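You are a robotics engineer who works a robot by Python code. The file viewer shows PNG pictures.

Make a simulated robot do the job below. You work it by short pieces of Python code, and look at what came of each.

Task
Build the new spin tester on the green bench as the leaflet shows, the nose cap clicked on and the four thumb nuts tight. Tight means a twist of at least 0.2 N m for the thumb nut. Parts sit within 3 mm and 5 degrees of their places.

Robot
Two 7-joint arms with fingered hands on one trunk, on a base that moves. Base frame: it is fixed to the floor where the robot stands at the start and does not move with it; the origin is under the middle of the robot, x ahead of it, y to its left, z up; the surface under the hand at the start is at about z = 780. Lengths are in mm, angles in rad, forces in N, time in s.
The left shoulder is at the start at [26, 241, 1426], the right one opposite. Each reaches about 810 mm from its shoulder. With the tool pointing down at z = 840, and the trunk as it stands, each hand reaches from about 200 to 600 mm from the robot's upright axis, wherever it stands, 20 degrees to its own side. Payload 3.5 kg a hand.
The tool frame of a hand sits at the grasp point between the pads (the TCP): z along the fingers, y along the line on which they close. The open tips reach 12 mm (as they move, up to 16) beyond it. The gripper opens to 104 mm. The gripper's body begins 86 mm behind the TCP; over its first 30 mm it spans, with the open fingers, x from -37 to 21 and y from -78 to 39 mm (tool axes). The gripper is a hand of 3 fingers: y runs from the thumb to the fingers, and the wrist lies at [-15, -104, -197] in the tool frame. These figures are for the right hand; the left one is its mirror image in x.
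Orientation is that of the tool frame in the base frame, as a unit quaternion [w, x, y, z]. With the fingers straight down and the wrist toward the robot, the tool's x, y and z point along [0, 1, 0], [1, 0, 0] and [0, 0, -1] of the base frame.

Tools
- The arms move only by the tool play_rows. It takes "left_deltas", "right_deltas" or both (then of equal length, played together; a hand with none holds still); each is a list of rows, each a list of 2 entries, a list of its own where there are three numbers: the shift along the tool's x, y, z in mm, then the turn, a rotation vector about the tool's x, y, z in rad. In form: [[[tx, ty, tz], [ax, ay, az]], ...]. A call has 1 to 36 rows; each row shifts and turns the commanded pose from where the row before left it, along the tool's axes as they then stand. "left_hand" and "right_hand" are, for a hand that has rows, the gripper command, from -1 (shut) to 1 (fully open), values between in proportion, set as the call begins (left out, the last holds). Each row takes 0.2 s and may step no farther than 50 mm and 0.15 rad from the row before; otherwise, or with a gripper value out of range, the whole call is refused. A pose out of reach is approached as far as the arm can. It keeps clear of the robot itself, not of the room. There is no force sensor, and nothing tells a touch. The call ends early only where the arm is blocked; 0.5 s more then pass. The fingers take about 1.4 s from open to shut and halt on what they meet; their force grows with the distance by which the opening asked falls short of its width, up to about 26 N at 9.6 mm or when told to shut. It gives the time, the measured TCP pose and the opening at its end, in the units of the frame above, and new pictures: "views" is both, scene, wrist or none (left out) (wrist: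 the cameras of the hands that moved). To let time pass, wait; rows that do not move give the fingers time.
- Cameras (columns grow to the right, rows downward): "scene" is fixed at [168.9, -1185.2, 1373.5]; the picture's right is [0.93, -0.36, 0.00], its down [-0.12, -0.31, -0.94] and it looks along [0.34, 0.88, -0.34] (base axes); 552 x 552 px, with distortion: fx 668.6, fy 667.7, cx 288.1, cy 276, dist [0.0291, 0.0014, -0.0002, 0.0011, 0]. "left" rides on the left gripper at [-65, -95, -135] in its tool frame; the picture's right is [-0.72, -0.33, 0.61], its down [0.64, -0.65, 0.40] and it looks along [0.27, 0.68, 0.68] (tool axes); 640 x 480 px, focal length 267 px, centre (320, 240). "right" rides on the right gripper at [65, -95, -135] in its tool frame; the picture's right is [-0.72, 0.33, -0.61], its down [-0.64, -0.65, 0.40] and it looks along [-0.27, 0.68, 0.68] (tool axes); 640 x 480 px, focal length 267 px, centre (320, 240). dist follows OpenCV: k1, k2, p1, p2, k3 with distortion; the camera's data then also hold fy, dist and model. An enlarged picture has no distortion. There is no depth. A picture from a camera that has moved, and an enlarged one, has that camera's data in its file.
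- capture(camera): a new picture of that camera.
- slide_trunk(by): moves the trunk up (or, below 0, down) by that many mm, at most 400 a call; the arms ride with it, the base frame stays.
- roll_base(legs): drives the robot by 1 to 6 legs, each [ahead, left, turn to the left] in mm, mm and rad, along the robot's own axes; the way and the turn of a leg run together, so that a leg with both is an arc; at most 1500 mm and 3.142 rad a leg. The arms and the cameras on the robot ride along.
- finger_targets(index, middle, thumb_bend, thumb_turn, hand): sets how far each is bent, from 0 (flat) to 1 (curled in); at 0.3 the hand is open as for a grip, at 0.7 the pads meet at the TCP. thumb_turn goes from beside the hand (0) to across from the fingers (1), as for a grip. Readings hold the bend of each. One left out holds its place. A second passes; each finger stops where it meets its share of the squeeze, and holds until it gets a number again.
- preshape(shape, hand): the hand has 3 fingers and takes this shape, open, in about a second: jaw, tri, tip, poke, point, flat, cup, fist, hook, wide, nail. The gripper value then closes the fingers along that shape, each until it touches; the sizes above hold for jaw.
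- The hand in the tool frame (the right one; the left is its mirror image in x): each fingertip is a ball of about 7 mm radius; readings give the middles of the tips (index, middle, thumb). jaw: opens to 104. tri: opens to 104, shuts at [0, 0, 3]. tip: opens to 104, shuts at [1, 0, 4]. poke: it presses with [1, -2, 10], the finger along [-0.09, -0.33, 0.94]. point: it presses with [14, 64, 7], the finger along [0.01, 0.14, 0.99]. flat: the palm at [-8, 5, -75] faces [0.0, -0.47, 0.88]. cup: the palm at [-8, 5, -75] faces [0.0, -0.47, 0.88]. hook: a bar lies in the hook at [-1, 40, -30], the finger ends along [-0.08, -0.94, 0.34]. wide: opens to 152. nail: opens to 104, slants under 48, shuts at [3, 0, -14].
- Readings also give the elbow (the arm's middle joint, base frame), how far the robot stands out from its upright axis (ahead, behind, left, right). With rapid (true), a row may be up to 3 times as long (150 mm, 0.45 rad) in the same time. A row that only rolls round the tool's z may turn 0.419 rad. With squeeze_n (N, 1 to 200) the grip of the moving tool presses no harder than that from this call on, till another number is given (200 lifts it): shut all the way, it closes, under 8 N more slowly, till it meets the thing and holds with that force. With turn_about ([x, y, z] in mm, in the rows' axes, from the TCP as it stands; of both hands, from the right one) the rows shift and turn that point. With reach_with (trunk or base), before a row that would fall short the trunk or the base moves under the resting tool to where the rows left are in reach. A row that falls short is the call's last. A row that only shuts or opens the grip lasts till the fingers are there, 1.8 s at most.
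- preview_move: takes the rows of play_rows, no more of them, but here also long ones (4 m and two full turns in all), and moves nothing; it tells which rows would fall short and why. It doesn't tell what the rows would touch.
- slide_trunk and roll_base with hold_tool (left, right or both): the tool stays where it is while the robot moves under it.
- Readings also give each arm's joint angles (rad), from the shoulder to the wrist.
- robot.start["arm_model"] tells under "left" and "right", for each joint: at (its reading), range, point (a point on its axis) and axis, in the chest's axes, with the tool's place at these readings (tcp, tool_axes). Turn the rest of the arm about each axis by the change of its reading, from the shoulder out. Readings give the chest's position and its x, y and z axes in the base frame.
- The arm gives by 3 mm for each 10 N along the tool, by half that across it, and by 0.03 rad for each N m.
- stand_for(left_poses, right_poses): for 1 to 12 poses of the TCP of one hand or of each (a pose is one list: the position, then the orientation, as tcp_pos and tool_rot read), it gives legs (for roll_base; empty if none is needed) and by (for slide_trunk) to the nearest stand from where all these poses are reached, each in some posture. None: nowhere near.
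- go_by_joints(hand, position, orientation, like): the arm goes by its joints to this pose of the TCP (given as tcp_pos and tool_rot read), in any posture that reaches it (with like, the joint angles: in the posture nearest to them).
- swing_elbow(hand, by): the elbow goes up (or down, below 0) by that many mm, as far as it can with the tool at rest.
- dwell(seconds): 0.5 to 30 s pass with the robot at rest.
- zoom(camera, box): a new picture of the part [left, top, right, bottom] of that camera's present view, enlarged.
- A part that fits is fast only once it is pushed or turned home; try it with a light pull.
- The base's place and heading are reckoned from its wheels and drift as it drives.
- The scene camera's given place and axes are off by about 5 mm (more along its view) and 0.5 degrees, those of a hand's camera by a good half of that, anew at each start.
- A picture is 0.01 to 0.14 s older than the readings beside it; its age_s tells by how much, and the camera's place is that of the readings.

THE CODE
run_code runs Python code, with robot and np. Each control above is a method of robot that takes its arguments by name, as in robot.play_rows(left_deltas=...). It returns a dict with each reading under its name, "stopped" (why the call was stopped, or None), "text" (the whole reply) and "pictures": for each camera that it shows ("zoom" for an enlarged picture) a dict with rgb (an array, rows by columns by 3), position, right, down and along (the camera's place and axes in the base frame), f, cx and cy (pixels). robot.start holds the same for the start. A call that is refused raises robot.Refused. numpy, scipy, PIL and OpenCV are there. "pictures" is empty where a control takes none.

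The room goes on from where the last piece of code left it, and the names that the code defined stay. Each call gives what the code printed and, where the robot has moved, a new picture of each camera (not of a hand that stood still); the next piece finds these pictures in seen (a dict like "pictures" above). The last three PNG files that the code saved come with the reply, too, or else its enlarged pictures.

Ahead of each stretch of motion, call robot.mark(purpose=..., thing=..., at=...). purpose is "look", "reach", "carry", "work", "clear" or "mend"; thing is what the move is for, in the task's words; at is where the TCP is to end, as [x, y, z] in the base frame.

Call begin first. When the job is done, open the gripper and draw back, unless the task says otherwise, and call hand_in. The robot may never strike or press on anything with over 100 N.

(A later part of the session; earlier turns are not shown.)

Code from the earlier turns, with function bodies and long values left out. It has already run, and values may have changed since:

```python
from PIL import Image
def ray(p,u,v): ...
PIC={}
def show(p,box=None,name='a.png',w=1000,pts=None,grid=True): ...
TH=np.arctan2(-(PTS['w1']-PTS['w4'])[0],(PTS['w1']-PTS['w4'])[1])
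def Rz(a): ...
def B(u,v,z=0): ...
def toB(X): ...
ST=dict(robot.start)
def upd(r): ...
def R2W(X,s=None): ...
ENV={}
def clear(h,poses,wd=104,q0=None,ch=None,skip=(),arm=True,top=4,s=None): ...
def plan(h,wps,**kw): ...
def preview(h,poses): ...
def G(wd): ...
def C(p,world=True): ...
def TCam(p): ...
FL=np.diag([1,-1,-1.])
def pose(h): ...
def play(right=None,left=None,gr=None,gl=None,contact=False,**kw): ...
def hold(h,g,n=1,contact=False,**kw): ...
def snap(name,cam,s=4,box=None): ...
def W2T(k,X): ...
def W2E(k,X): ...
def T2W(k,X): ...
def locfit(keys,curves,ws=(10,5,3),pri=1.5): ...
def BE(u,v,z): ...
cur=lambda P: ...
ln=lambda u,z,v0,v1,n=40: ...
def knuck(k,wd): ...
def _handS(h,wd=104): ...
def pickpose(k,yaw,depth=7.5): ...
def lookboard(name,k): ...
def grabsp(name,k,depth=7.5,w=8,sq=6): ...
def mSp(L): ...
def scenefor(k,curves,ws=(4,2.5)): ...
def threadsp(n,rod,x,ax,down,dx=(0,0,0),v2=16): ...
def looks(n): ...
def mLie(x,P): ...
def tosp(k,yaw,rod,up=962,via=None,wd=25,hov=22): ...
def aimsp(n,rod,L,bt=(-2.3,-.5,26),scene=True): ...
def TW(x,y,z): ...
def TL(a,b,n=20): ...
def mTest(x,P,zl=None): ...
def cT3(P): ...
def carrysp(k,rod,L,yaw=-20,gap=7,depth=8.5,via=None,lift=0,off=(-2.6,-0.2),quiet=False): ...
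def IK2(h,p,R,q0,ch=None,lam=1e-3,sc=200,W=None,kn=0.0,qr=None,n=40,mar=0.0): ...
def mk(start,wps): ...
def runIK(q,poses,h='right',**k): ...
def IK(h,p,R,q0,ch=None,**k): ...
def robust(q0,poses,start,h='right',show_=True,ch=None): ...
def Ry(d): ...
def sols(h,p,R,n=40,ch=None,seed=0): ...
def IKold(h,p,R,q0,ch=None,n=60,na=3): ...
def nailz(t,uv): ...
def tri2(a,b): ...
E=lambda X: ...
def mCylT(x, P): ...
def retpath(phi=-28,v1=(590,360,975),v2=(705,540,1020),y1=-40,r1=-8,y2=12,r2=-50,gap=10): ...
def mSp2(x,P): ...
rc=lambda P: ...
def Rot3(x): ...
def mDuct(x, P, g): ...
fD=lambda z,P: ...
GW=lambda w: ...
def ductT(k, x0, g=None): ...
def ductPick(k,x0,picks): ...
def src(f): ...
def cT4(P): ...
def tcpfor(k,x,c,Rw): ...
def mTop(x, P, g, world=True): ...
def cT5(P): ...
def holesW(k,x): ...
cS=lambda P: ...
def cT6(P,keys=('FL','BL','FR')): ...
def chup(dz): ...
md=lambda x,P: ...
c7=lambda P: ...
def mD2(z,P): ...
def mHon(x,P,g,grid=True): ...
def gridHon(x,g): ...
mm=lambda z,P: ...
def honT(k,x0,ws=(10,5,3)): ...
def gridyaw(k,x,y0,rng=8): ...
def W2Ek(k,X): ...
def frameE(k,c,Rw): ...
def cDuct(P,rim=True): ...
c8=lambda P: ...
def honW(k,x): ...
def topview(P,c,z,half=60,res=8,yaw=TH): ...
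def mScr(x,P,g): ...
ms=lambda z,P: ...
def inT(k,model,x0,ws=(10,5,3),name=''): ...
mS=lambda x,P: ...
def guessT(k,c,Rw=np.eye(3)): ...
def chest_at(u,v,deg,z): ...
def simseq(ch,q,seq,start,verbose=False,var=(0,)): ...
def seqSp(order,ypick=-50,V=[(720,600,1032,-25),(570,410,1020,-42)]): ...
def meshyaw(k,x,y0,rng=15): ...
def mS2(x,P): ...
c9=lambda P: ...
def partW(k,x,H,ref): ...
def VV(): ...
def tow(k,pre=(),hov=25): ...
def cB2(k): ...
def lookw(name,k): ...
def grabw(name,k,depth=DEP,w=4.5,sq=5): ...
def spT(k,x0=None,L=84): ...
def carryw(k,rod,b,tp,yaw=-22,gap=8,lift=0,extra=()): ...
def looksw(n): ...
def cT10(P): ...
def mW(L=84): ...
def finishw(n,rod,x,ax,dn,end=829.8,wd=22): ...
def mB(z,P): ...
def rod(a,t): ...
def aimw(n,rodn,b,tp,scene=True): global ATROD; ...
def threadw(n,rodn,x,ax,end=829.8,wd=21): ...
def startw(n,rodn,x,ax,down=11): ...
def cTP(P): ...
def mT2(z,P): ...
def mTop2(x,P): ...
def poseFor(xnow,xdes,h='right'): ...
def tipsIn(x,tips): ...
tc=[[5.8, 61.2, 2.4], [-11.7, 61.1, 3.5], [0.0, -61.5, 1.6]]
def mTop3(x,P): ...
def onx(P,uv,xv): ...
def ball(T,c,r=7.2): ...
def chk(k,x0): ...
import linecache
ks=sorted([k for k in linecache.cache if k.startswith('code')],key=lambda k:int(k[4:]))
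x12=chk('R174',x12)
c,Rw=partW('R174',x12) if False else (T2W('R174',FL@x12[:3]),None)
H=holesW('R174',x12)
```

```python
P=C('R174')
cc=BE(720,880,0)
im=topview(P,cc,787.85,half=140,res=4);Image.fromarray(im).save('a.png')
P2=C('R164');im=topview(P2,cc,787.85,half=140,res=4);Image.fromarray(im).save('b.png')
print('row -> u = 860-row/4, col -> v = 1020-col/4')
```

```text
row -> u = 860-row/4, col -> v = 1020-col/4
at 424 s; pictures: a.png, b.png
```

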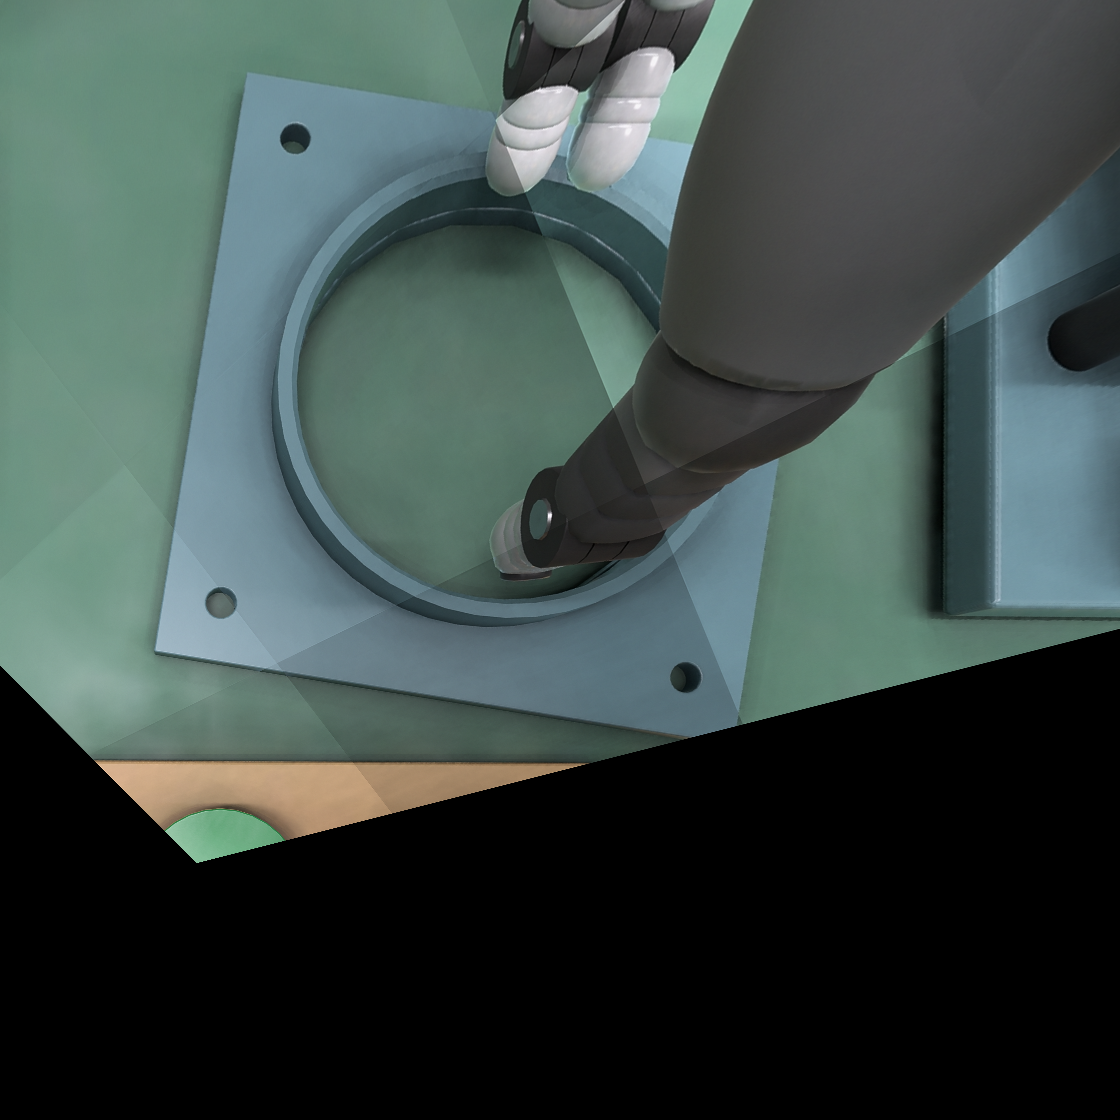

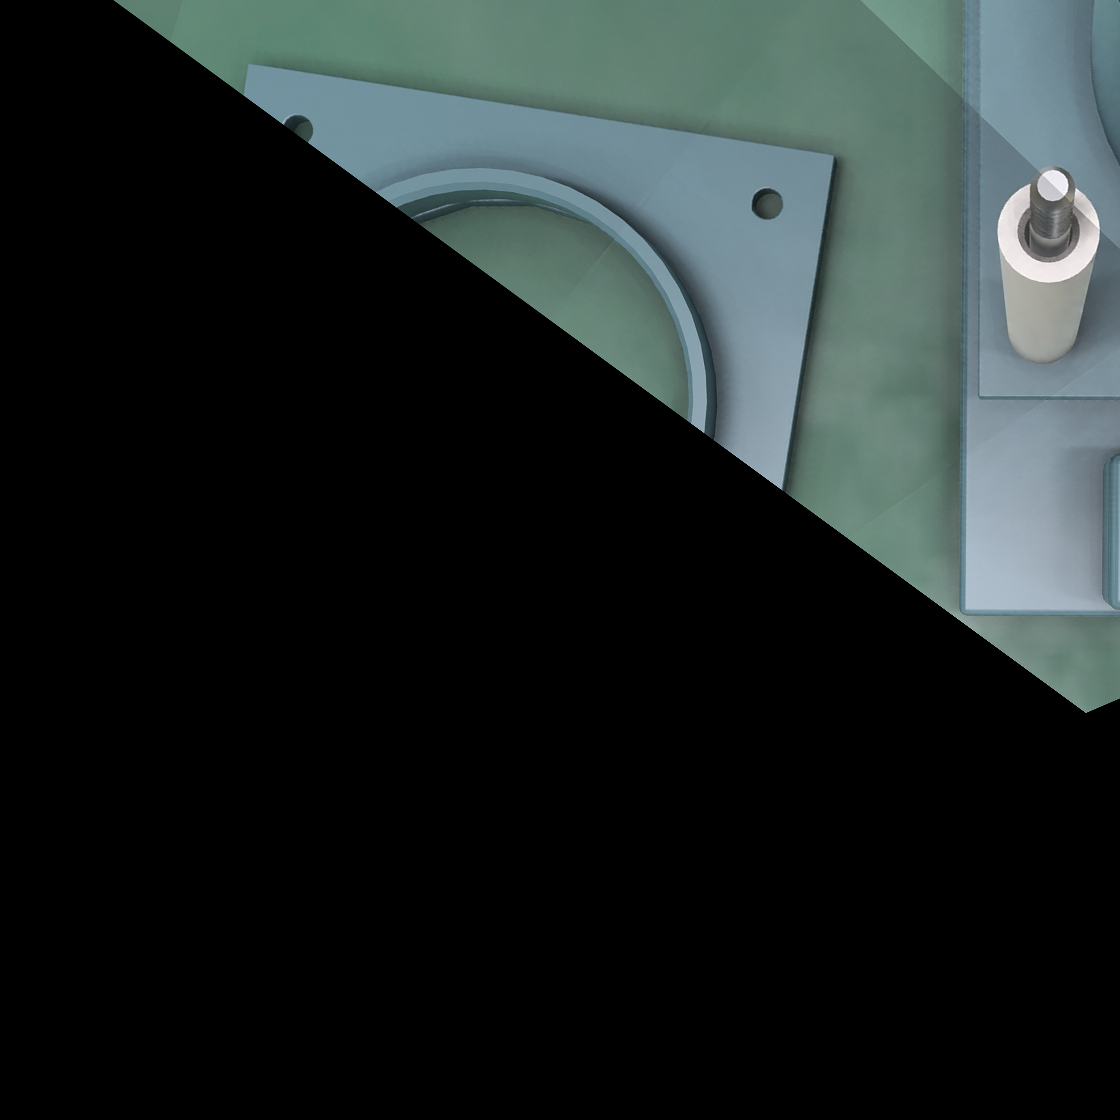

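```python
xTP=np.r_[T2W('R174',FL@x12[:3])[:2],784.2,0,0,np.arctan2(*(H['BL']-H['FL']+H['BR']-H['FR'])[[1,0]])];print(np.degrees(xTP[5]-TH))
# plate frame as seen from the tool: near strip centre
xd=np.r_[FL.T@np.array([-1.5,62.6,30.0]),0,0,np.radians(-90)]
ph,Rh=poseFor(x12,xd);print(toB(R2W(ph)))
ps=plan('right',[(ph,Rh)],v=18,ease=2)
clear('right',ps,60,top=4);preview('right',ps)
robot.mark(purpose='mend',thing='top plate',at=[float(v) for v in ph])
r=upd(robot.preshape(shape='nail',hand='right'));print(ST['right_fingertips'],ST['right_width'])
r=play(right=ps+[ps[-1]],gr=G(34),squeeze_n=20)
snap('R175','right');x13,m13=inT('R175',mTop3,xd,name='R175');print(ST['right_bend'])
show(PIC['R175'],name='a.png',w=1200);
Z=snap('R175z','right',6,box=[270,245,376,325]);T=TCam('R175z');tp=np.array(ST['right_fingertips']);show(Z,name='b.png',w=1000,pts=[ball(T,t) for t in tp]);
```

```text
-9.10105169018967
[708.78 886.79 814.61]
right clear: [('discs', -3, 'finger', 5), ('collar', 9, 'finger', 5), ('topplate', 19, 'finger', 5), ('table', 22, 'finger', 5)] ('ikerr 0.1', 'q', [0.55, 0.17, -0.65, 1.21, -0.19, -1.27, 1.23], 'elbow', [436.0, 668.0, 1050.0])
every row is in reach
[[0.2, 57.0, 2.1], [-8.8, -1.9, -45.9], [-0.7, -57.9, 2.0]] 91.8
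right meas-cmd [0.2 0.5 0.5] [-0.02 -0.06  0.27]
right t 427.1 tcp [ 512.33 1002.72  814.84] benchW [708.9 887.  814.8] yaw/tilt [-10.94   0.18   0.02] w 34.3 q [0.539, 0.166, -0.637, 1.218, -0.195, -1.271, 1.216] elbowB [ 435.  668. 1050.] tips [[2.4, 24.0, -13.3], [-8.8, -2.8, -46.5], [1.3, -25.4, -15.0]]
R175 in tool [-1.48 62.26 30.33] angles [  0.22  -0.1  -90.2 ]
[0.69, 0.93, 0.49, 1.0]
a.png origin 0 0 scale 0.4688
b.png origin 0 0 scale 1.5625
at 427 s; pictures: scene, right, a.png, b.png
```

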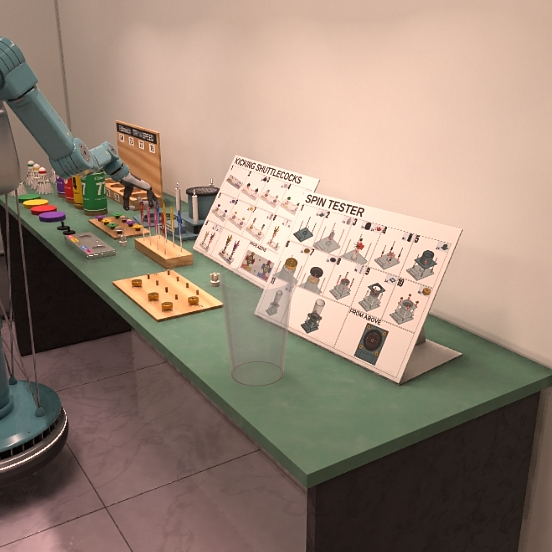

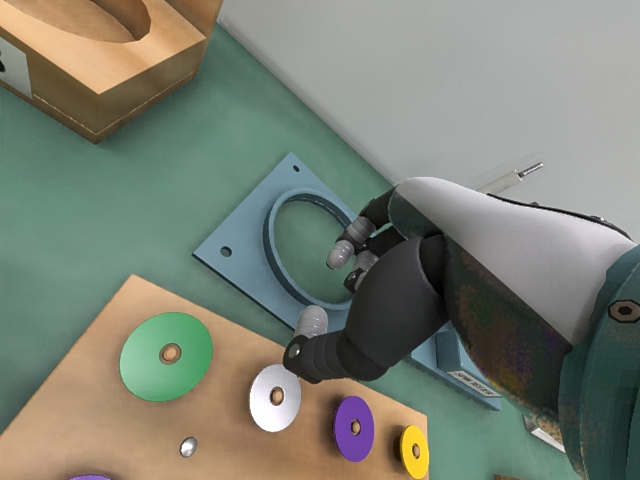

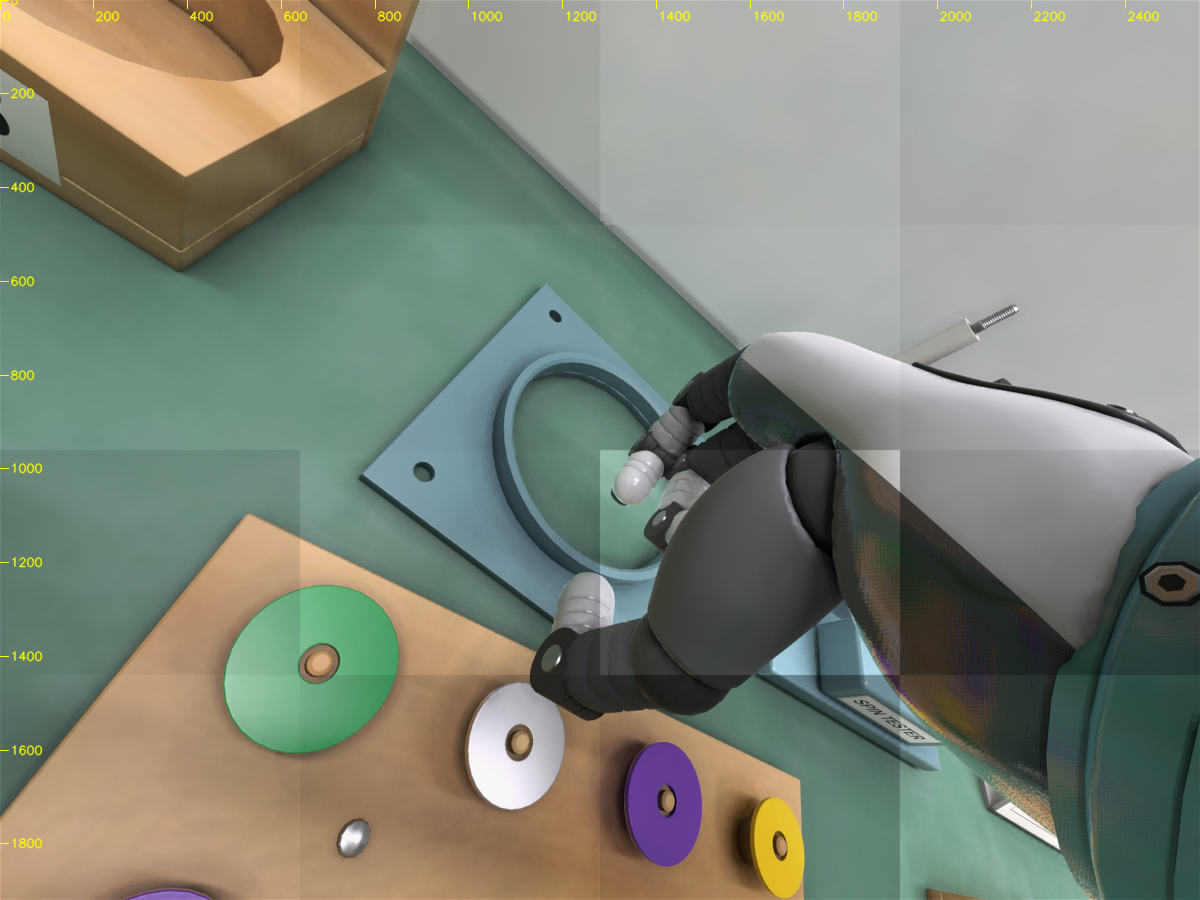

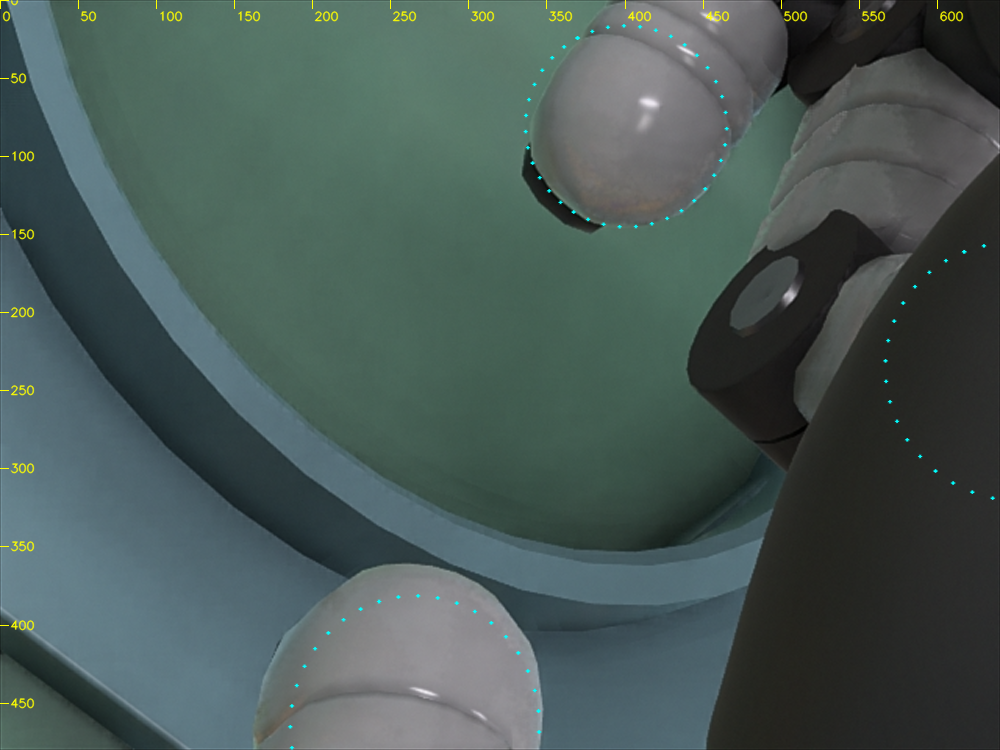

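```python
T4=TCam('R175');s=1.5625
print('thumb hub',[onx(T4,(550/.4688,657/.4688),x).round(1).tolist() for x in (8,9,10)])
print('thumb ball',[onx(T,(397/s,700/s),x).round(1).tolist() for x in (0,1.3,2.5)])
for uv in ((525,165),(550,210),(598,230)):
    print('idx nail',uv,[onx(T,(uv[0]/s,uv[1]/s),x).round(1).tolist() for x in (-2,2.4,7)])
Z=snap('R175y','right',6,box=[300,205,406,285]);T2=TCam('R175y');show(Z,name='a.png',w=1000,pts=[ball(T2,tp[0])])
Z=snap('R175x','right',6,box=[255,300,361,380]);T3=TCam('R175x');show(Z,name='b.png',w=1000,pts=[ball(T3,tp[2])])
S=snap('S175','scene',6,box=[110,160,202,252]);show(S,name='c.png',w=1000);
```

```text
thumb hub [[8.0, -46.0, -18.3], [9.0, -46.8, -20.2], [10.0, -47.6, -22.2]]
thumb ball [[0.0, -21.6, -9.4], [1.3, -23.0, -11.9], [2.5, -24.3, -14.1]]
idx nail (525, 165) [[-2.0, 34.5, 8.5], [2.4, 26.2, -0.7], [7.0, 17.6, -10.2]]
idx nail (550, 210) [[-2.0, 26.1, 1.2], [2.4, 18.4, -7.4], [7.0, 10.3, -16.5]]
idx nail (598, 230) [[-2.0, 20.3, -7.1], [2.4, 12.9, -15.2], [7.0, 5.2, -23.7]]
a.png origin 0 0 scale 1.5625
b.png origin 0 0 scale 1.5625
c.png origin 0 0 scale 1.8116
at 427 s; pictures: a.png, b.png, c.png
```

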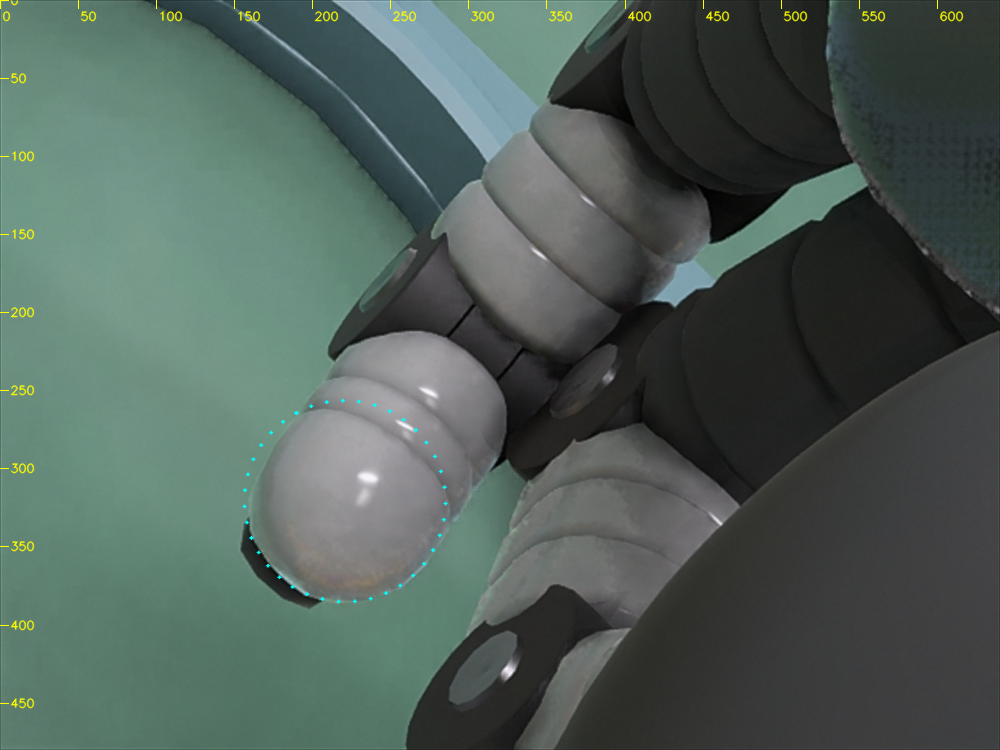

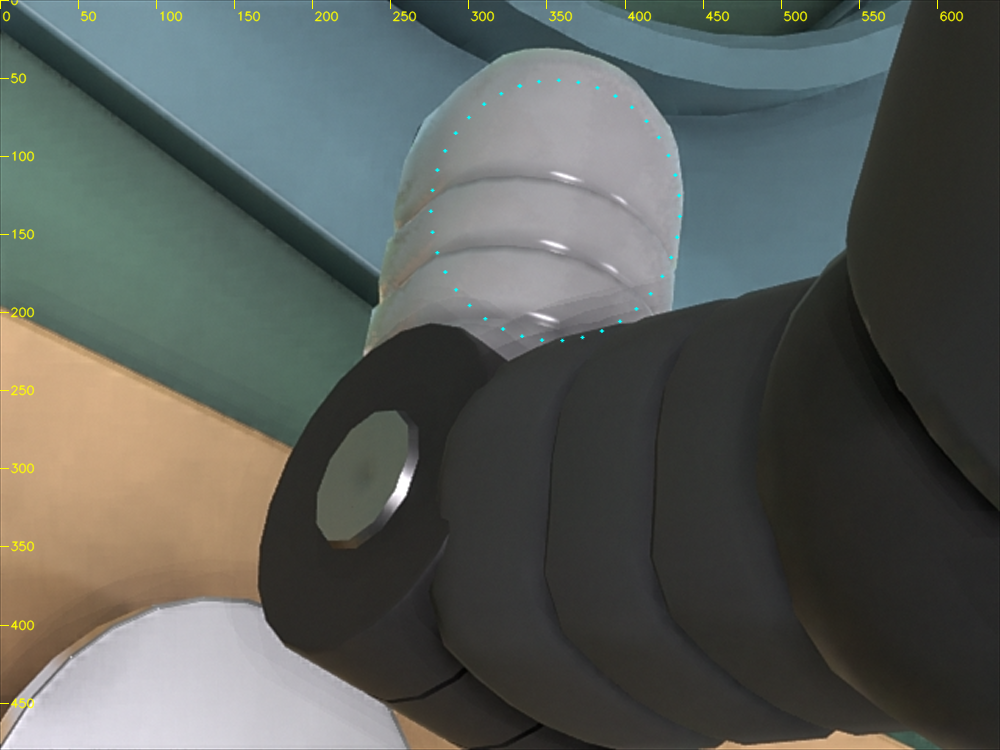

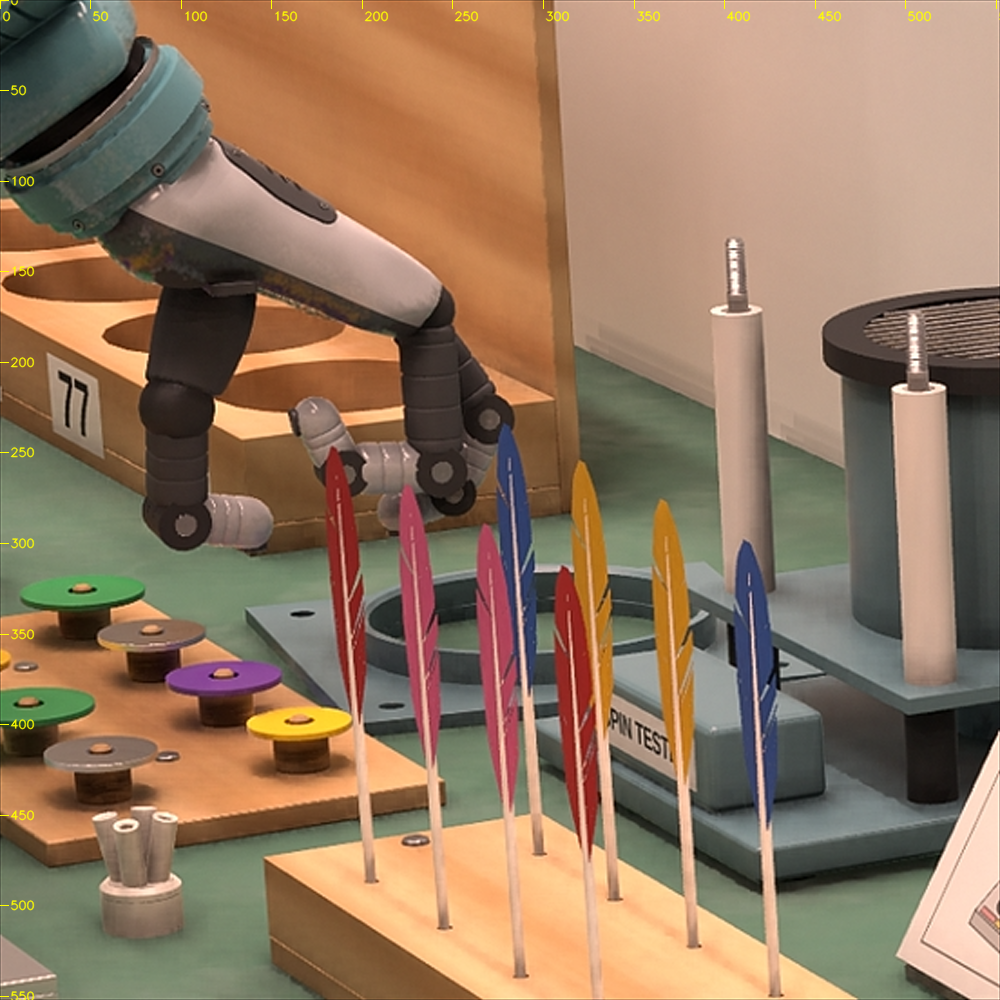

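```python
xd=np.r_[FL.T@np.array([-2.6,-0.3,30.0]),np.radians([0.5,-3.2,-90])]
ph,Rh=poseFor(x13,xd);print(toB(R2W(ph)))
ps=plan('right',[(ph,Rh)],v=18,ease=2)
robot.mark(purpose='mend',thing='top plate',at=[float(v) for v in ph-[0,0,20]])
r=play(right=ps)
r=upd(robot.preshape(shape='wide',hand='right'));print(ST['right_fingertips'],ST['right_width'])
snap('R176','right');x14,_=inT('R176',mTop2,xd,name='R176')
xd=np.r_[FL.T@np.array([-2.6,-0.3,9.9]),np.radians([0.5,-3.2]),x14[5]]
pg,Rg=poseFor(x14,xd);print(toB(R2W(pg)))
r=play(right=plan('right',[(pg+[0,0,8],Rg,7),(pg,Rg,4)],rnd=3,ease=1.5),gr=GW(122))
snap('R177','right');x15,_=inT('R177',mTop2,xd,name='R177');print(tipsIn(x15,tc).round(2))
show(PIC['R177'],box=[400,600,1800,1920],name='a.png',w=1000);
```

```text
[771.01 879.99 814.13]
right meas-cmd [-0.7 -1.2  0.4] [ 0.02  0.17 -0.09]
right t 428.6 tcp [ 574.33 1006.66  814.33] benchW [770.6 879.5 814.3] yaw/tilt [-11.19   0.01  -3.07] w 34.3 q [0.742, 0.105, -0.613, 0.834, -0.166, -1.119, 1.15] elbowB [ 473.  704. 1084.] tips [[2.4, 24.0, -13.3], [-9.2, -3.7, -47.5], [1.5, -23.9, -15.0]]
[[6.6, 79.4, -13.1], [-11.3, 77.3, -10.2], [-0.7, -81.9, -13.6]] 148.4
R176 in tool [-1.95  0.46 29.8 ] angles [  0.21  -3.23 -89.76]
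[771.21 878.97 794.42]
right meas-cmd [ 0.1  0.5 -0.4] [-0.01  0.27 -0.07]
right t 431.3 tcp [ 575.09 1006.45  794.26] benchW [771.3 879.1 794.3] yaw/tilt [-11.21  -0.17  -3.04] w 120.7 q [0.768, 0.07, -0.62, 0.695, -0.188, -1.023, 1.185] elbowB [ 474.  714. 1092.] tips [[5.7, 67.1, -3.1], [-10.5, 67.4, -0.8], [-0.3, -68.8, -3.1]]
R177 in tool [-2.83 -0.87  9.93] angles [  0.17  -3.16 -89.82]
[[ 62.08   8.84   7.22]
 [ 61.92  -8.69   7.09]
 [-60.64   3.47   7.98]]
a.png origin 400 600 scale 0.7143
at 431 s; pictures: scene, right, a.png
```

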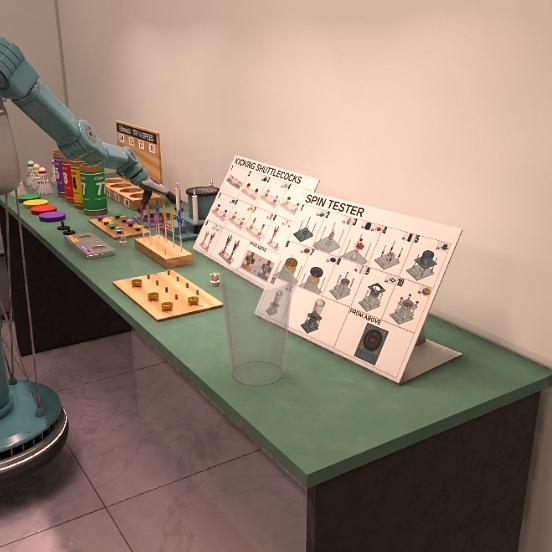

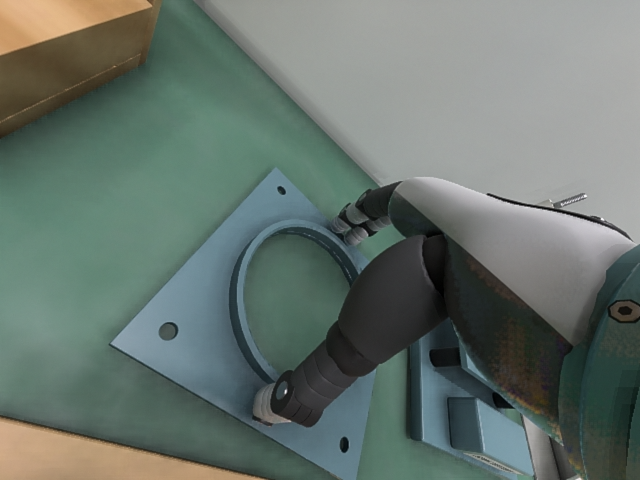

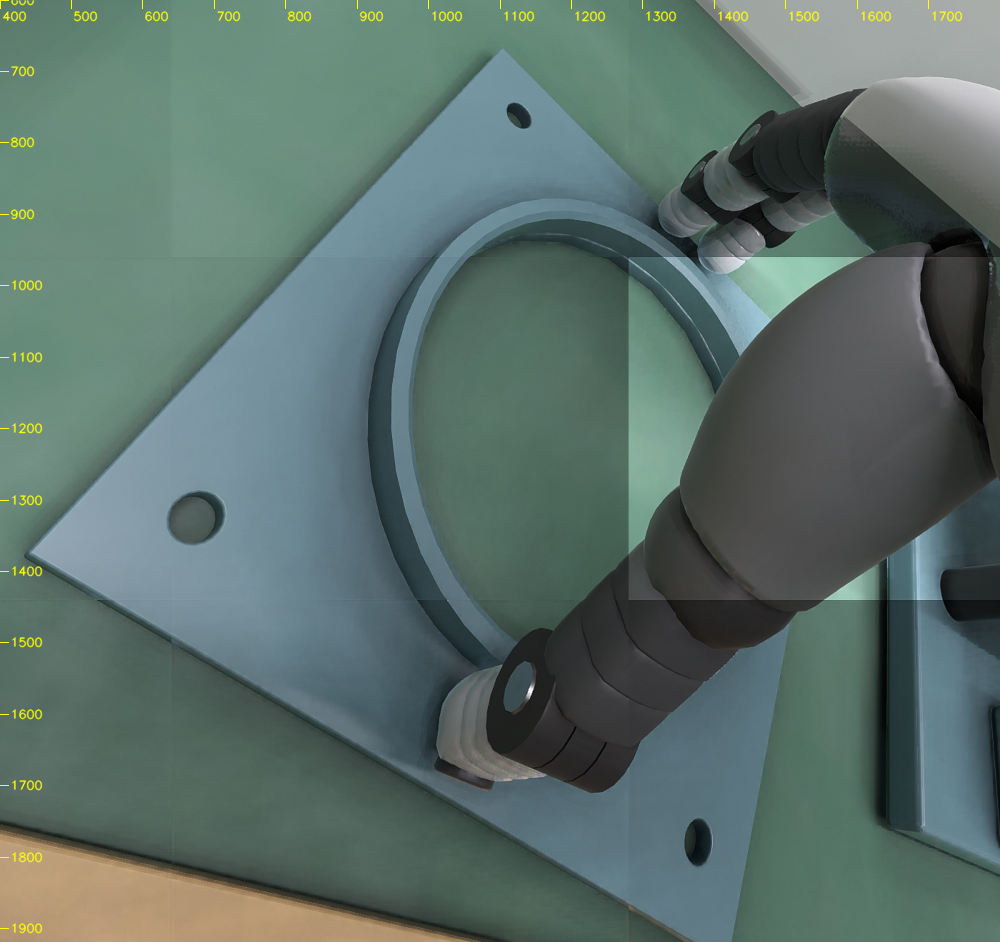

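```python
p,R=pose('right')
pg=p+R@[0,-0.4,-0.6]
r=play(right=[(pg,R)]*4,gr=GW(99),squeeze_n=5,contact=True)
x16=chk('R178',x15) if False else None
c_=FL.T@TCam('R177')['position'];KS3=[k for k in range(4) if ((Rot3(x15[3:6])@Rz(k*np.pi/2)).T@(c_-x15[:3]))[0]>-70]
x16=chk('R178',x15);print(ST['right_bend'])
show(PIC['R178'],box=[800,700,1700,1800],name='a.png',w=1000);
```

```text
right meas-cmd [ 0.4 -0.1  1.2] [ 0.02  0.02 -0.09]
right t 432.6 tcp [ 574.69 1006.47  794.86] benchW [770.9 879.2 794.9] yaw/tilt [-11.21  -0.17  -3.04] w 104.8 q [0.763, 0.075, -0.62, 0.71, -0.188, -1.031, 1.183] elbowB [ 475.  714. 1090.] tips [[6.6, 59.8, 2.2], [-10.9, 59.6, 3.5], [0.2, -62.2, 0.4]]
R178 in tool [-3.52 -0.61 11.9 ] angles [  0.41  -3.13 -89.53]
  t 432.6 h [ 9.56  9.22 10.83] r [61.27 60.54 61.82] w 104.8
[0.29, 0.29, 0.27, 0.97]
a.png origin 800 700 scale 0.9091
at 433 s; pictures: scene, right, a.png
```

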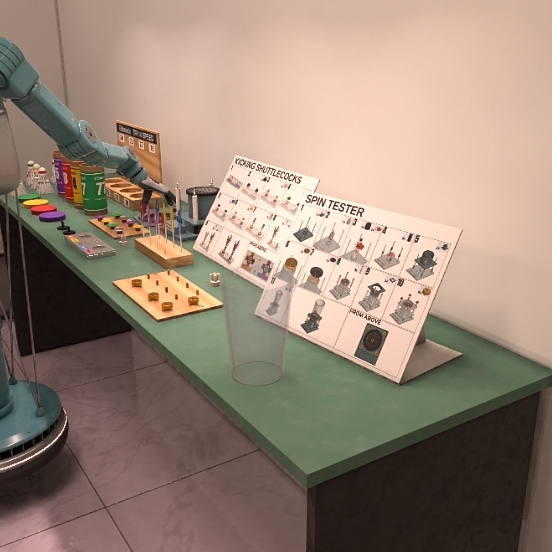

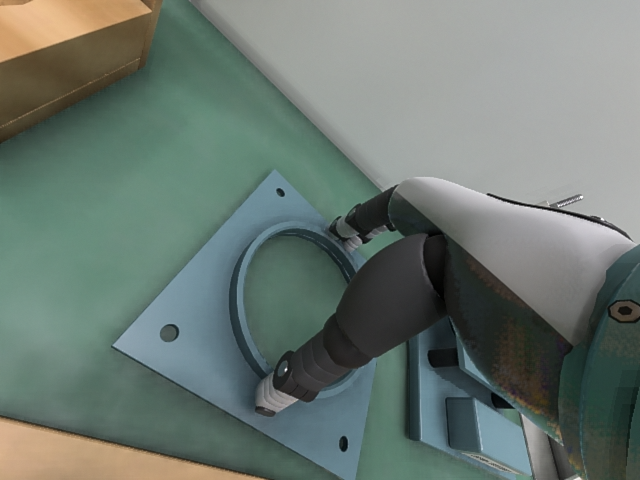

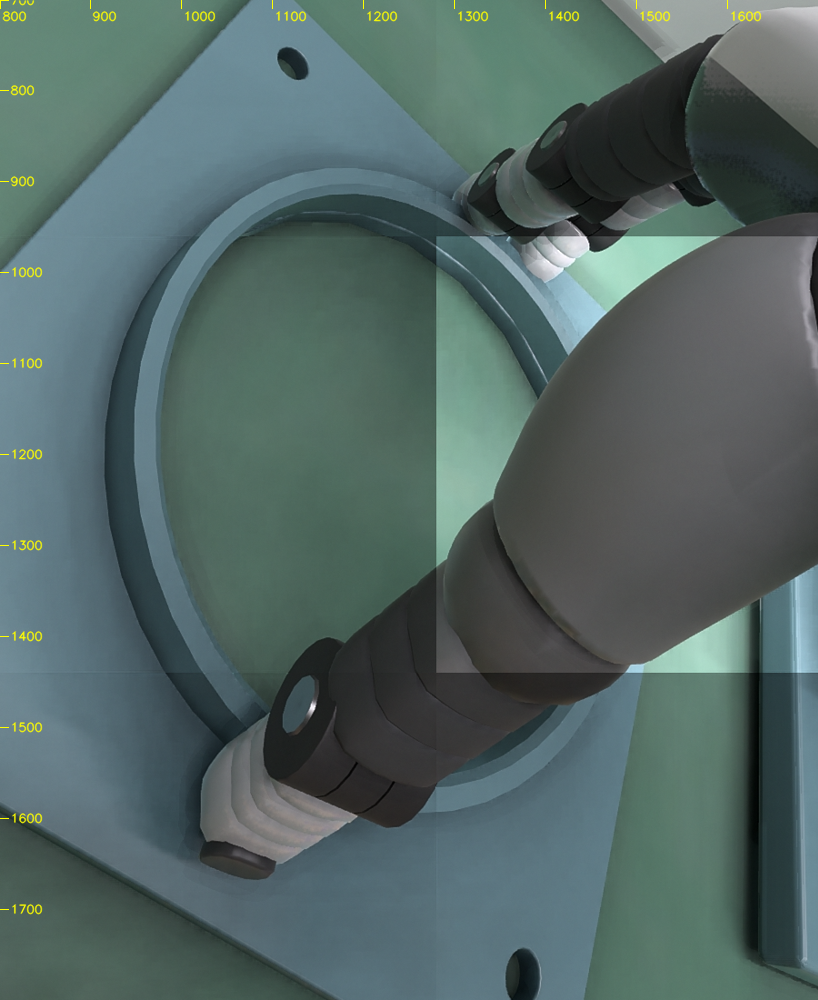

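```python
p,R=pose('right')
pg=p+[0,0,13]
robot.mark(purpose='carry',thing='top plate',at=BE(840,680,926).tolist())
r=play(right=plan('right',[(pg,R,4)],ease=2))
x17=chk('R179',x16)
upd(robot.dwell(seconds=1.5))
x18=chk('R180',x17);print(ST['right_bend'],ST['right_fingertips'])
show(PIC['R180'],box=[800,700,1700,1800],name='a.png',w=1000);
```

```text
right meas-cmd [-0.1  0.  -0.6] [ 0.01  0.07 -0.1 ]
right t 434.3 tcp [ 574.65 1006.49  807.66] benchW [770.9 879.3 807.7] yaw/tilt [-11.25  -0.14  -3.03] w 97.5 q [0.749, 0.093, -0.613, 0.787, -0.18, -1.084, 1.162] elbowB [ 471.  712. 1086.] tips [[5.3, 55.9, 4.7], [-11.1, 56.1, 3.7], [0.6, -55.6, 2.4]]
R179 in tool [-3.67 -1.11 12.08] angles [  0.76  -2.83 -89.21]
  t 434.3 h [7.69 9.5  8.74] r [57.67 57.52 54.81] w 97.5
R180 in tool [-3.97 -1.81 11.69] angles [  0.58  -3.14 -89.22]
  t 435.8 h [9.05 8.96 9.62] r [57.54 58.21 55.35] w 96.1
[0.33, 0.32, 0.32, 0.98] [[5.2, 55.0, 2.7], [-11.1, 56.1, 3.7], [-0.3, -56.9, 1.3]]
a.png origin 800 700 scale 0.9091
at 436 s; pictures: scene, right, a.png
```

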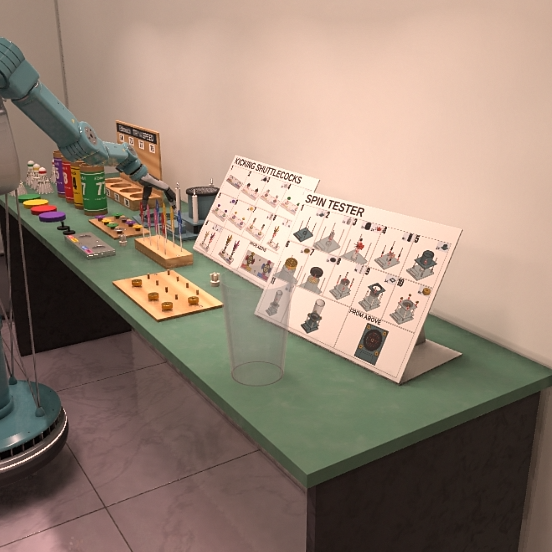

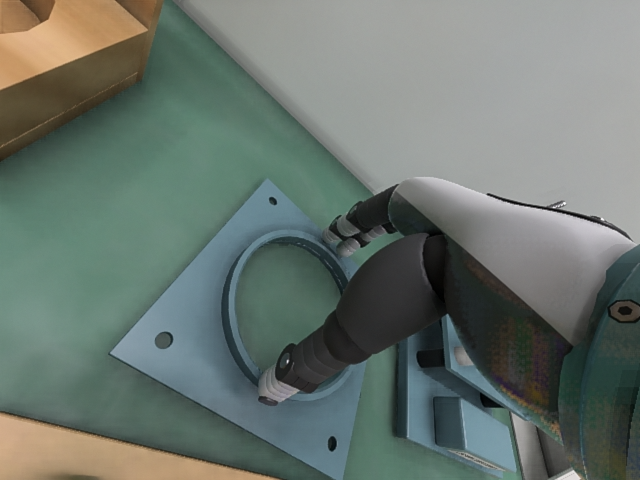

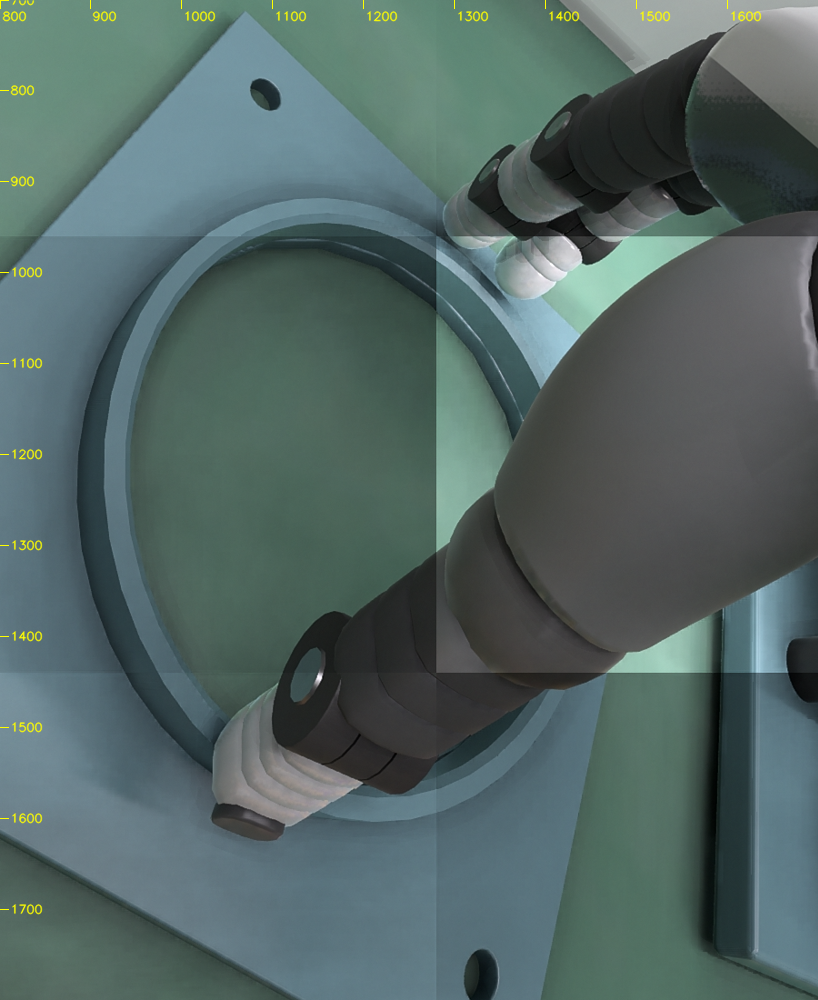

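```python
T2=TCam('R175y');s=1.5625
print('mid distal hub',[onx(T2,(483/s,672/s),x).round(1).tolist() for x in (-2.5,-1.5,-0.5)])
print('mid prox hub',[onx(T2,(585/s,380/s),x).round(1).tolist() for x in (-2.5,-1.5,-0.5)])
print('idx distal hub',[onx(T2,(388/s,280/s),x).round(1).tolist() for x in (9,10,11)])
# side view from the scene camera
k='S175';S=C(k);p5,R5=PIC['R175']['tcp']
def sceneT(uv,xv):
    o,d=ray(S,uv[0]/1.8116,uv[1]/1.8116);o=W2T('R175',o);d=W2T('R175',ray(S,uv[0]/1.8116,uv[1]/1.8116)[0]+d)-o;return o+d*(xv-o[0])/d[0]
for nm,uv,xv in (('th hub',(184,524),-7),('th tip',(271,525),1),('th bot',(250,549),0),('hub bot',(186,550),-5),('mid dist hub',(343,472),-16),('mid hub bot',(345,497),-14),('mid prox',(441,471),-17),('mid ball',(315,418),-9),('idx dist',(452,493),-5),('idx tip',(378,512),2)):
    print(nm,sceneT(uv,xv).round(1))
x19,_=inT('R180',mTop2,np.r_[x16[:2],-24.5,x16[3:]],name='R180',ws=(14,8,4,2.5))
```

```text
mid distal hub [[-2.5, 4.7, -29.6], [-1.5, 3.3, -31.1], [-0.5, 1.8, -32.7]]
mid prox hub [[-2.5, 31.8, -30.2], [-1.5, 29.9, -31.7], [-0.5, 28.1, -33.2]]
idx distal hub [[9.0, 38.5, -18.9], [10.0, 36.1, -20.9], [11.0, 33.8, -22.9]]
th hub [ -7.  -46.9 -17.8]
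th tip [  1.  -19.  -12.9]
th bot [  0.  -26.2  -6.3]
hub bot [ -5.  -46.5  -9.2]
mid dist hub [-16.    0.4 -31.5]
mid hub bot [-14.    0.9 -23.2]
mid prox [-17.   30.2 -29.2]
mid ball [ -9.   -5.5 -47.3]
idx dist [ -5.   35.9 -19.1]
idx tip [  2.   14.3 -13.6]
R180 in tool [-4.15 -1.6  23.06] angles [  0.34  -3.13 -89.31]
at 436 s; pictures: none, as the robot has not moved
```

```python
p,R=pose('right')
xd=np.r_[FL.T@np.array([14.4,42.3,-4.6]),0,0,x19[5]]
pg,Rg=poseFor(x19,xd);print(toB(R2W(pg)))
uE=(W2E('R180',B(np.array([800,880,790.])))-W2E('R180',B(np.array([700,880,790.]))))/100;uE[2]=0;print(uE)
robot.mark(purpose='mend',thing='top plate',at=[float(v) for v in pg+32*uE])
play(right=[(p+[0,0,3],R),(p+[0,0,7],R)])
r=upd(robot.preshape(shape='nail',hand='right'))
ph=np.r_[pg[:2],p[2]+5]
r=play(right=plan('right',[(ph,Rg)],v=12,ease=2),gr=G(34),squeeze_n=20)
if ST['right_width']>38: hold('right',G(34),1)
r=play(right=plan('right',[(pg+[0,0,5],Rg)],v=10,ease=1.5))
snap('R181','right');x20,_=inT('R181',mTop2,np.r_[xd[:2],xd[2]-5,xd[3:]],name='R181',ws=(14,8,4,2.5))
show(PIC['R181'],name='a.png',w=1200);S=snap('S181','scene',6,box=[110,160,202,252]);show(S,name='c.png',w=1000);
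```

```text
[724.4  866.81 780.38]
Traceback (most recent call last):
  File "code322", line 4, in <module>
    uE=(W2E('R180',B(np.array([800,880,790.])))-W2E('R180',B(np.array([700,880,790.]))))/100;uE[2]=0;print(uE)
                   ~^^^^^^^^^^^^^^^^^^^^^^^^^^
TypeError: B() missing 1 required positional argument: 'v'
at 436 s; pictures: none, as the robot has not moved
```

```python
uE=(BE(800,880,790)-BE(700,880,790))/100;uE[2]=0;print(uE)
robot.mark(purpose='mend',thing='top plate',at=[float(v) for v in pg+32*uE])
play(right=[(p+[0,0,3],R),(p+[0,0,7],R)])
r=upd(robot.preshape(shape='nail',hand='right'))
ph=np.r_[pg[:2],p[2]+5]
r=play(right=plan('right',[(ph,Rg)],v=12,ease=2),gr=G(34),squeeze_n=20)
if ST['right_width']>38: hold('right',G(34),1)
r=play(right=plan('right',[(pg+[0,0,5],Rg)],v=10,ease=1.5))
snap('R181','right');x20,_=inT('R181',mTop2,np.r_[xd[:2],xd[2]-5,xd[3:]],name='R181',ws=(14,8,4,2.5))
show(PIC['R181'],name='a.png',w=1200);S=snap('S181','scene',6,box=[110,160,202,252]);show(S,name='c.png',w=1000);
```

```text
[0.98 0.18 0.  ]
right meas-cmd [-0.6  0.   0.4] [ 0.04  0.   -0.04]
right t 436.5 tcp [ 574.48 1006.49  814.76] benchW [770.7 879.3 814.8] yaw/tilt [-11.26  -0.14  -3.02] w 96.1 q [0.738, 0.105, -0.607, 0.84, -0.173, -1.119, 1.148] elbowB [ 473.  706. 1084.] tips [[5.2, 55.0, 2.7], [-11.1, 56.1, 3.7], [-0.3, -56.9, 1.3]]
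right meas-cmd [ 0.4  0.3 -1. ] [ 0.17 -0.21 -0.06]
right t 439.4 tcp [531.4  985.83 812.29] benchW [724.6 866.9 812.3] yaw/tilt [-11.28   0.1    0.18] w 33.0 q [0.55, 0.211, -0.627, 1.203, -0.159, -1.234, 1.204] elbowB [ 443.  656. 1051.] tips [[2.4, 21.5, -13.7], [-8.7, -3.4, -48.8], [0.9, -25.2, -14.6]]
right meas-cmd [-0.6 -0.1  0.9] [ 0.06 -0.23 -0.06]
right t 440.7 tcp [531.04 985.7  785.69] benchW [724.2 866.8 785.7] yaw/tilt [-11.28   0.11   0.12] w 34.4 q [0.552, 0.183, -0.634, 1.087, -0.187, -1.141, 1.239] elbowB [ 439.  664. 1051.] tips [[2.4, 24.0, -13.9], [-9.9, -3.9, -47.3], [0.9, -25.2, -14.6]]
R181 in tool [14.99 41.94  1.79] angles [  0.57   0.08 -89.22]
a.png origin 0 0 scale 0.4688
c.png origin 0 0 scale 1.8116
at 441 s; pictures: scene, right, a.png, c.png
```

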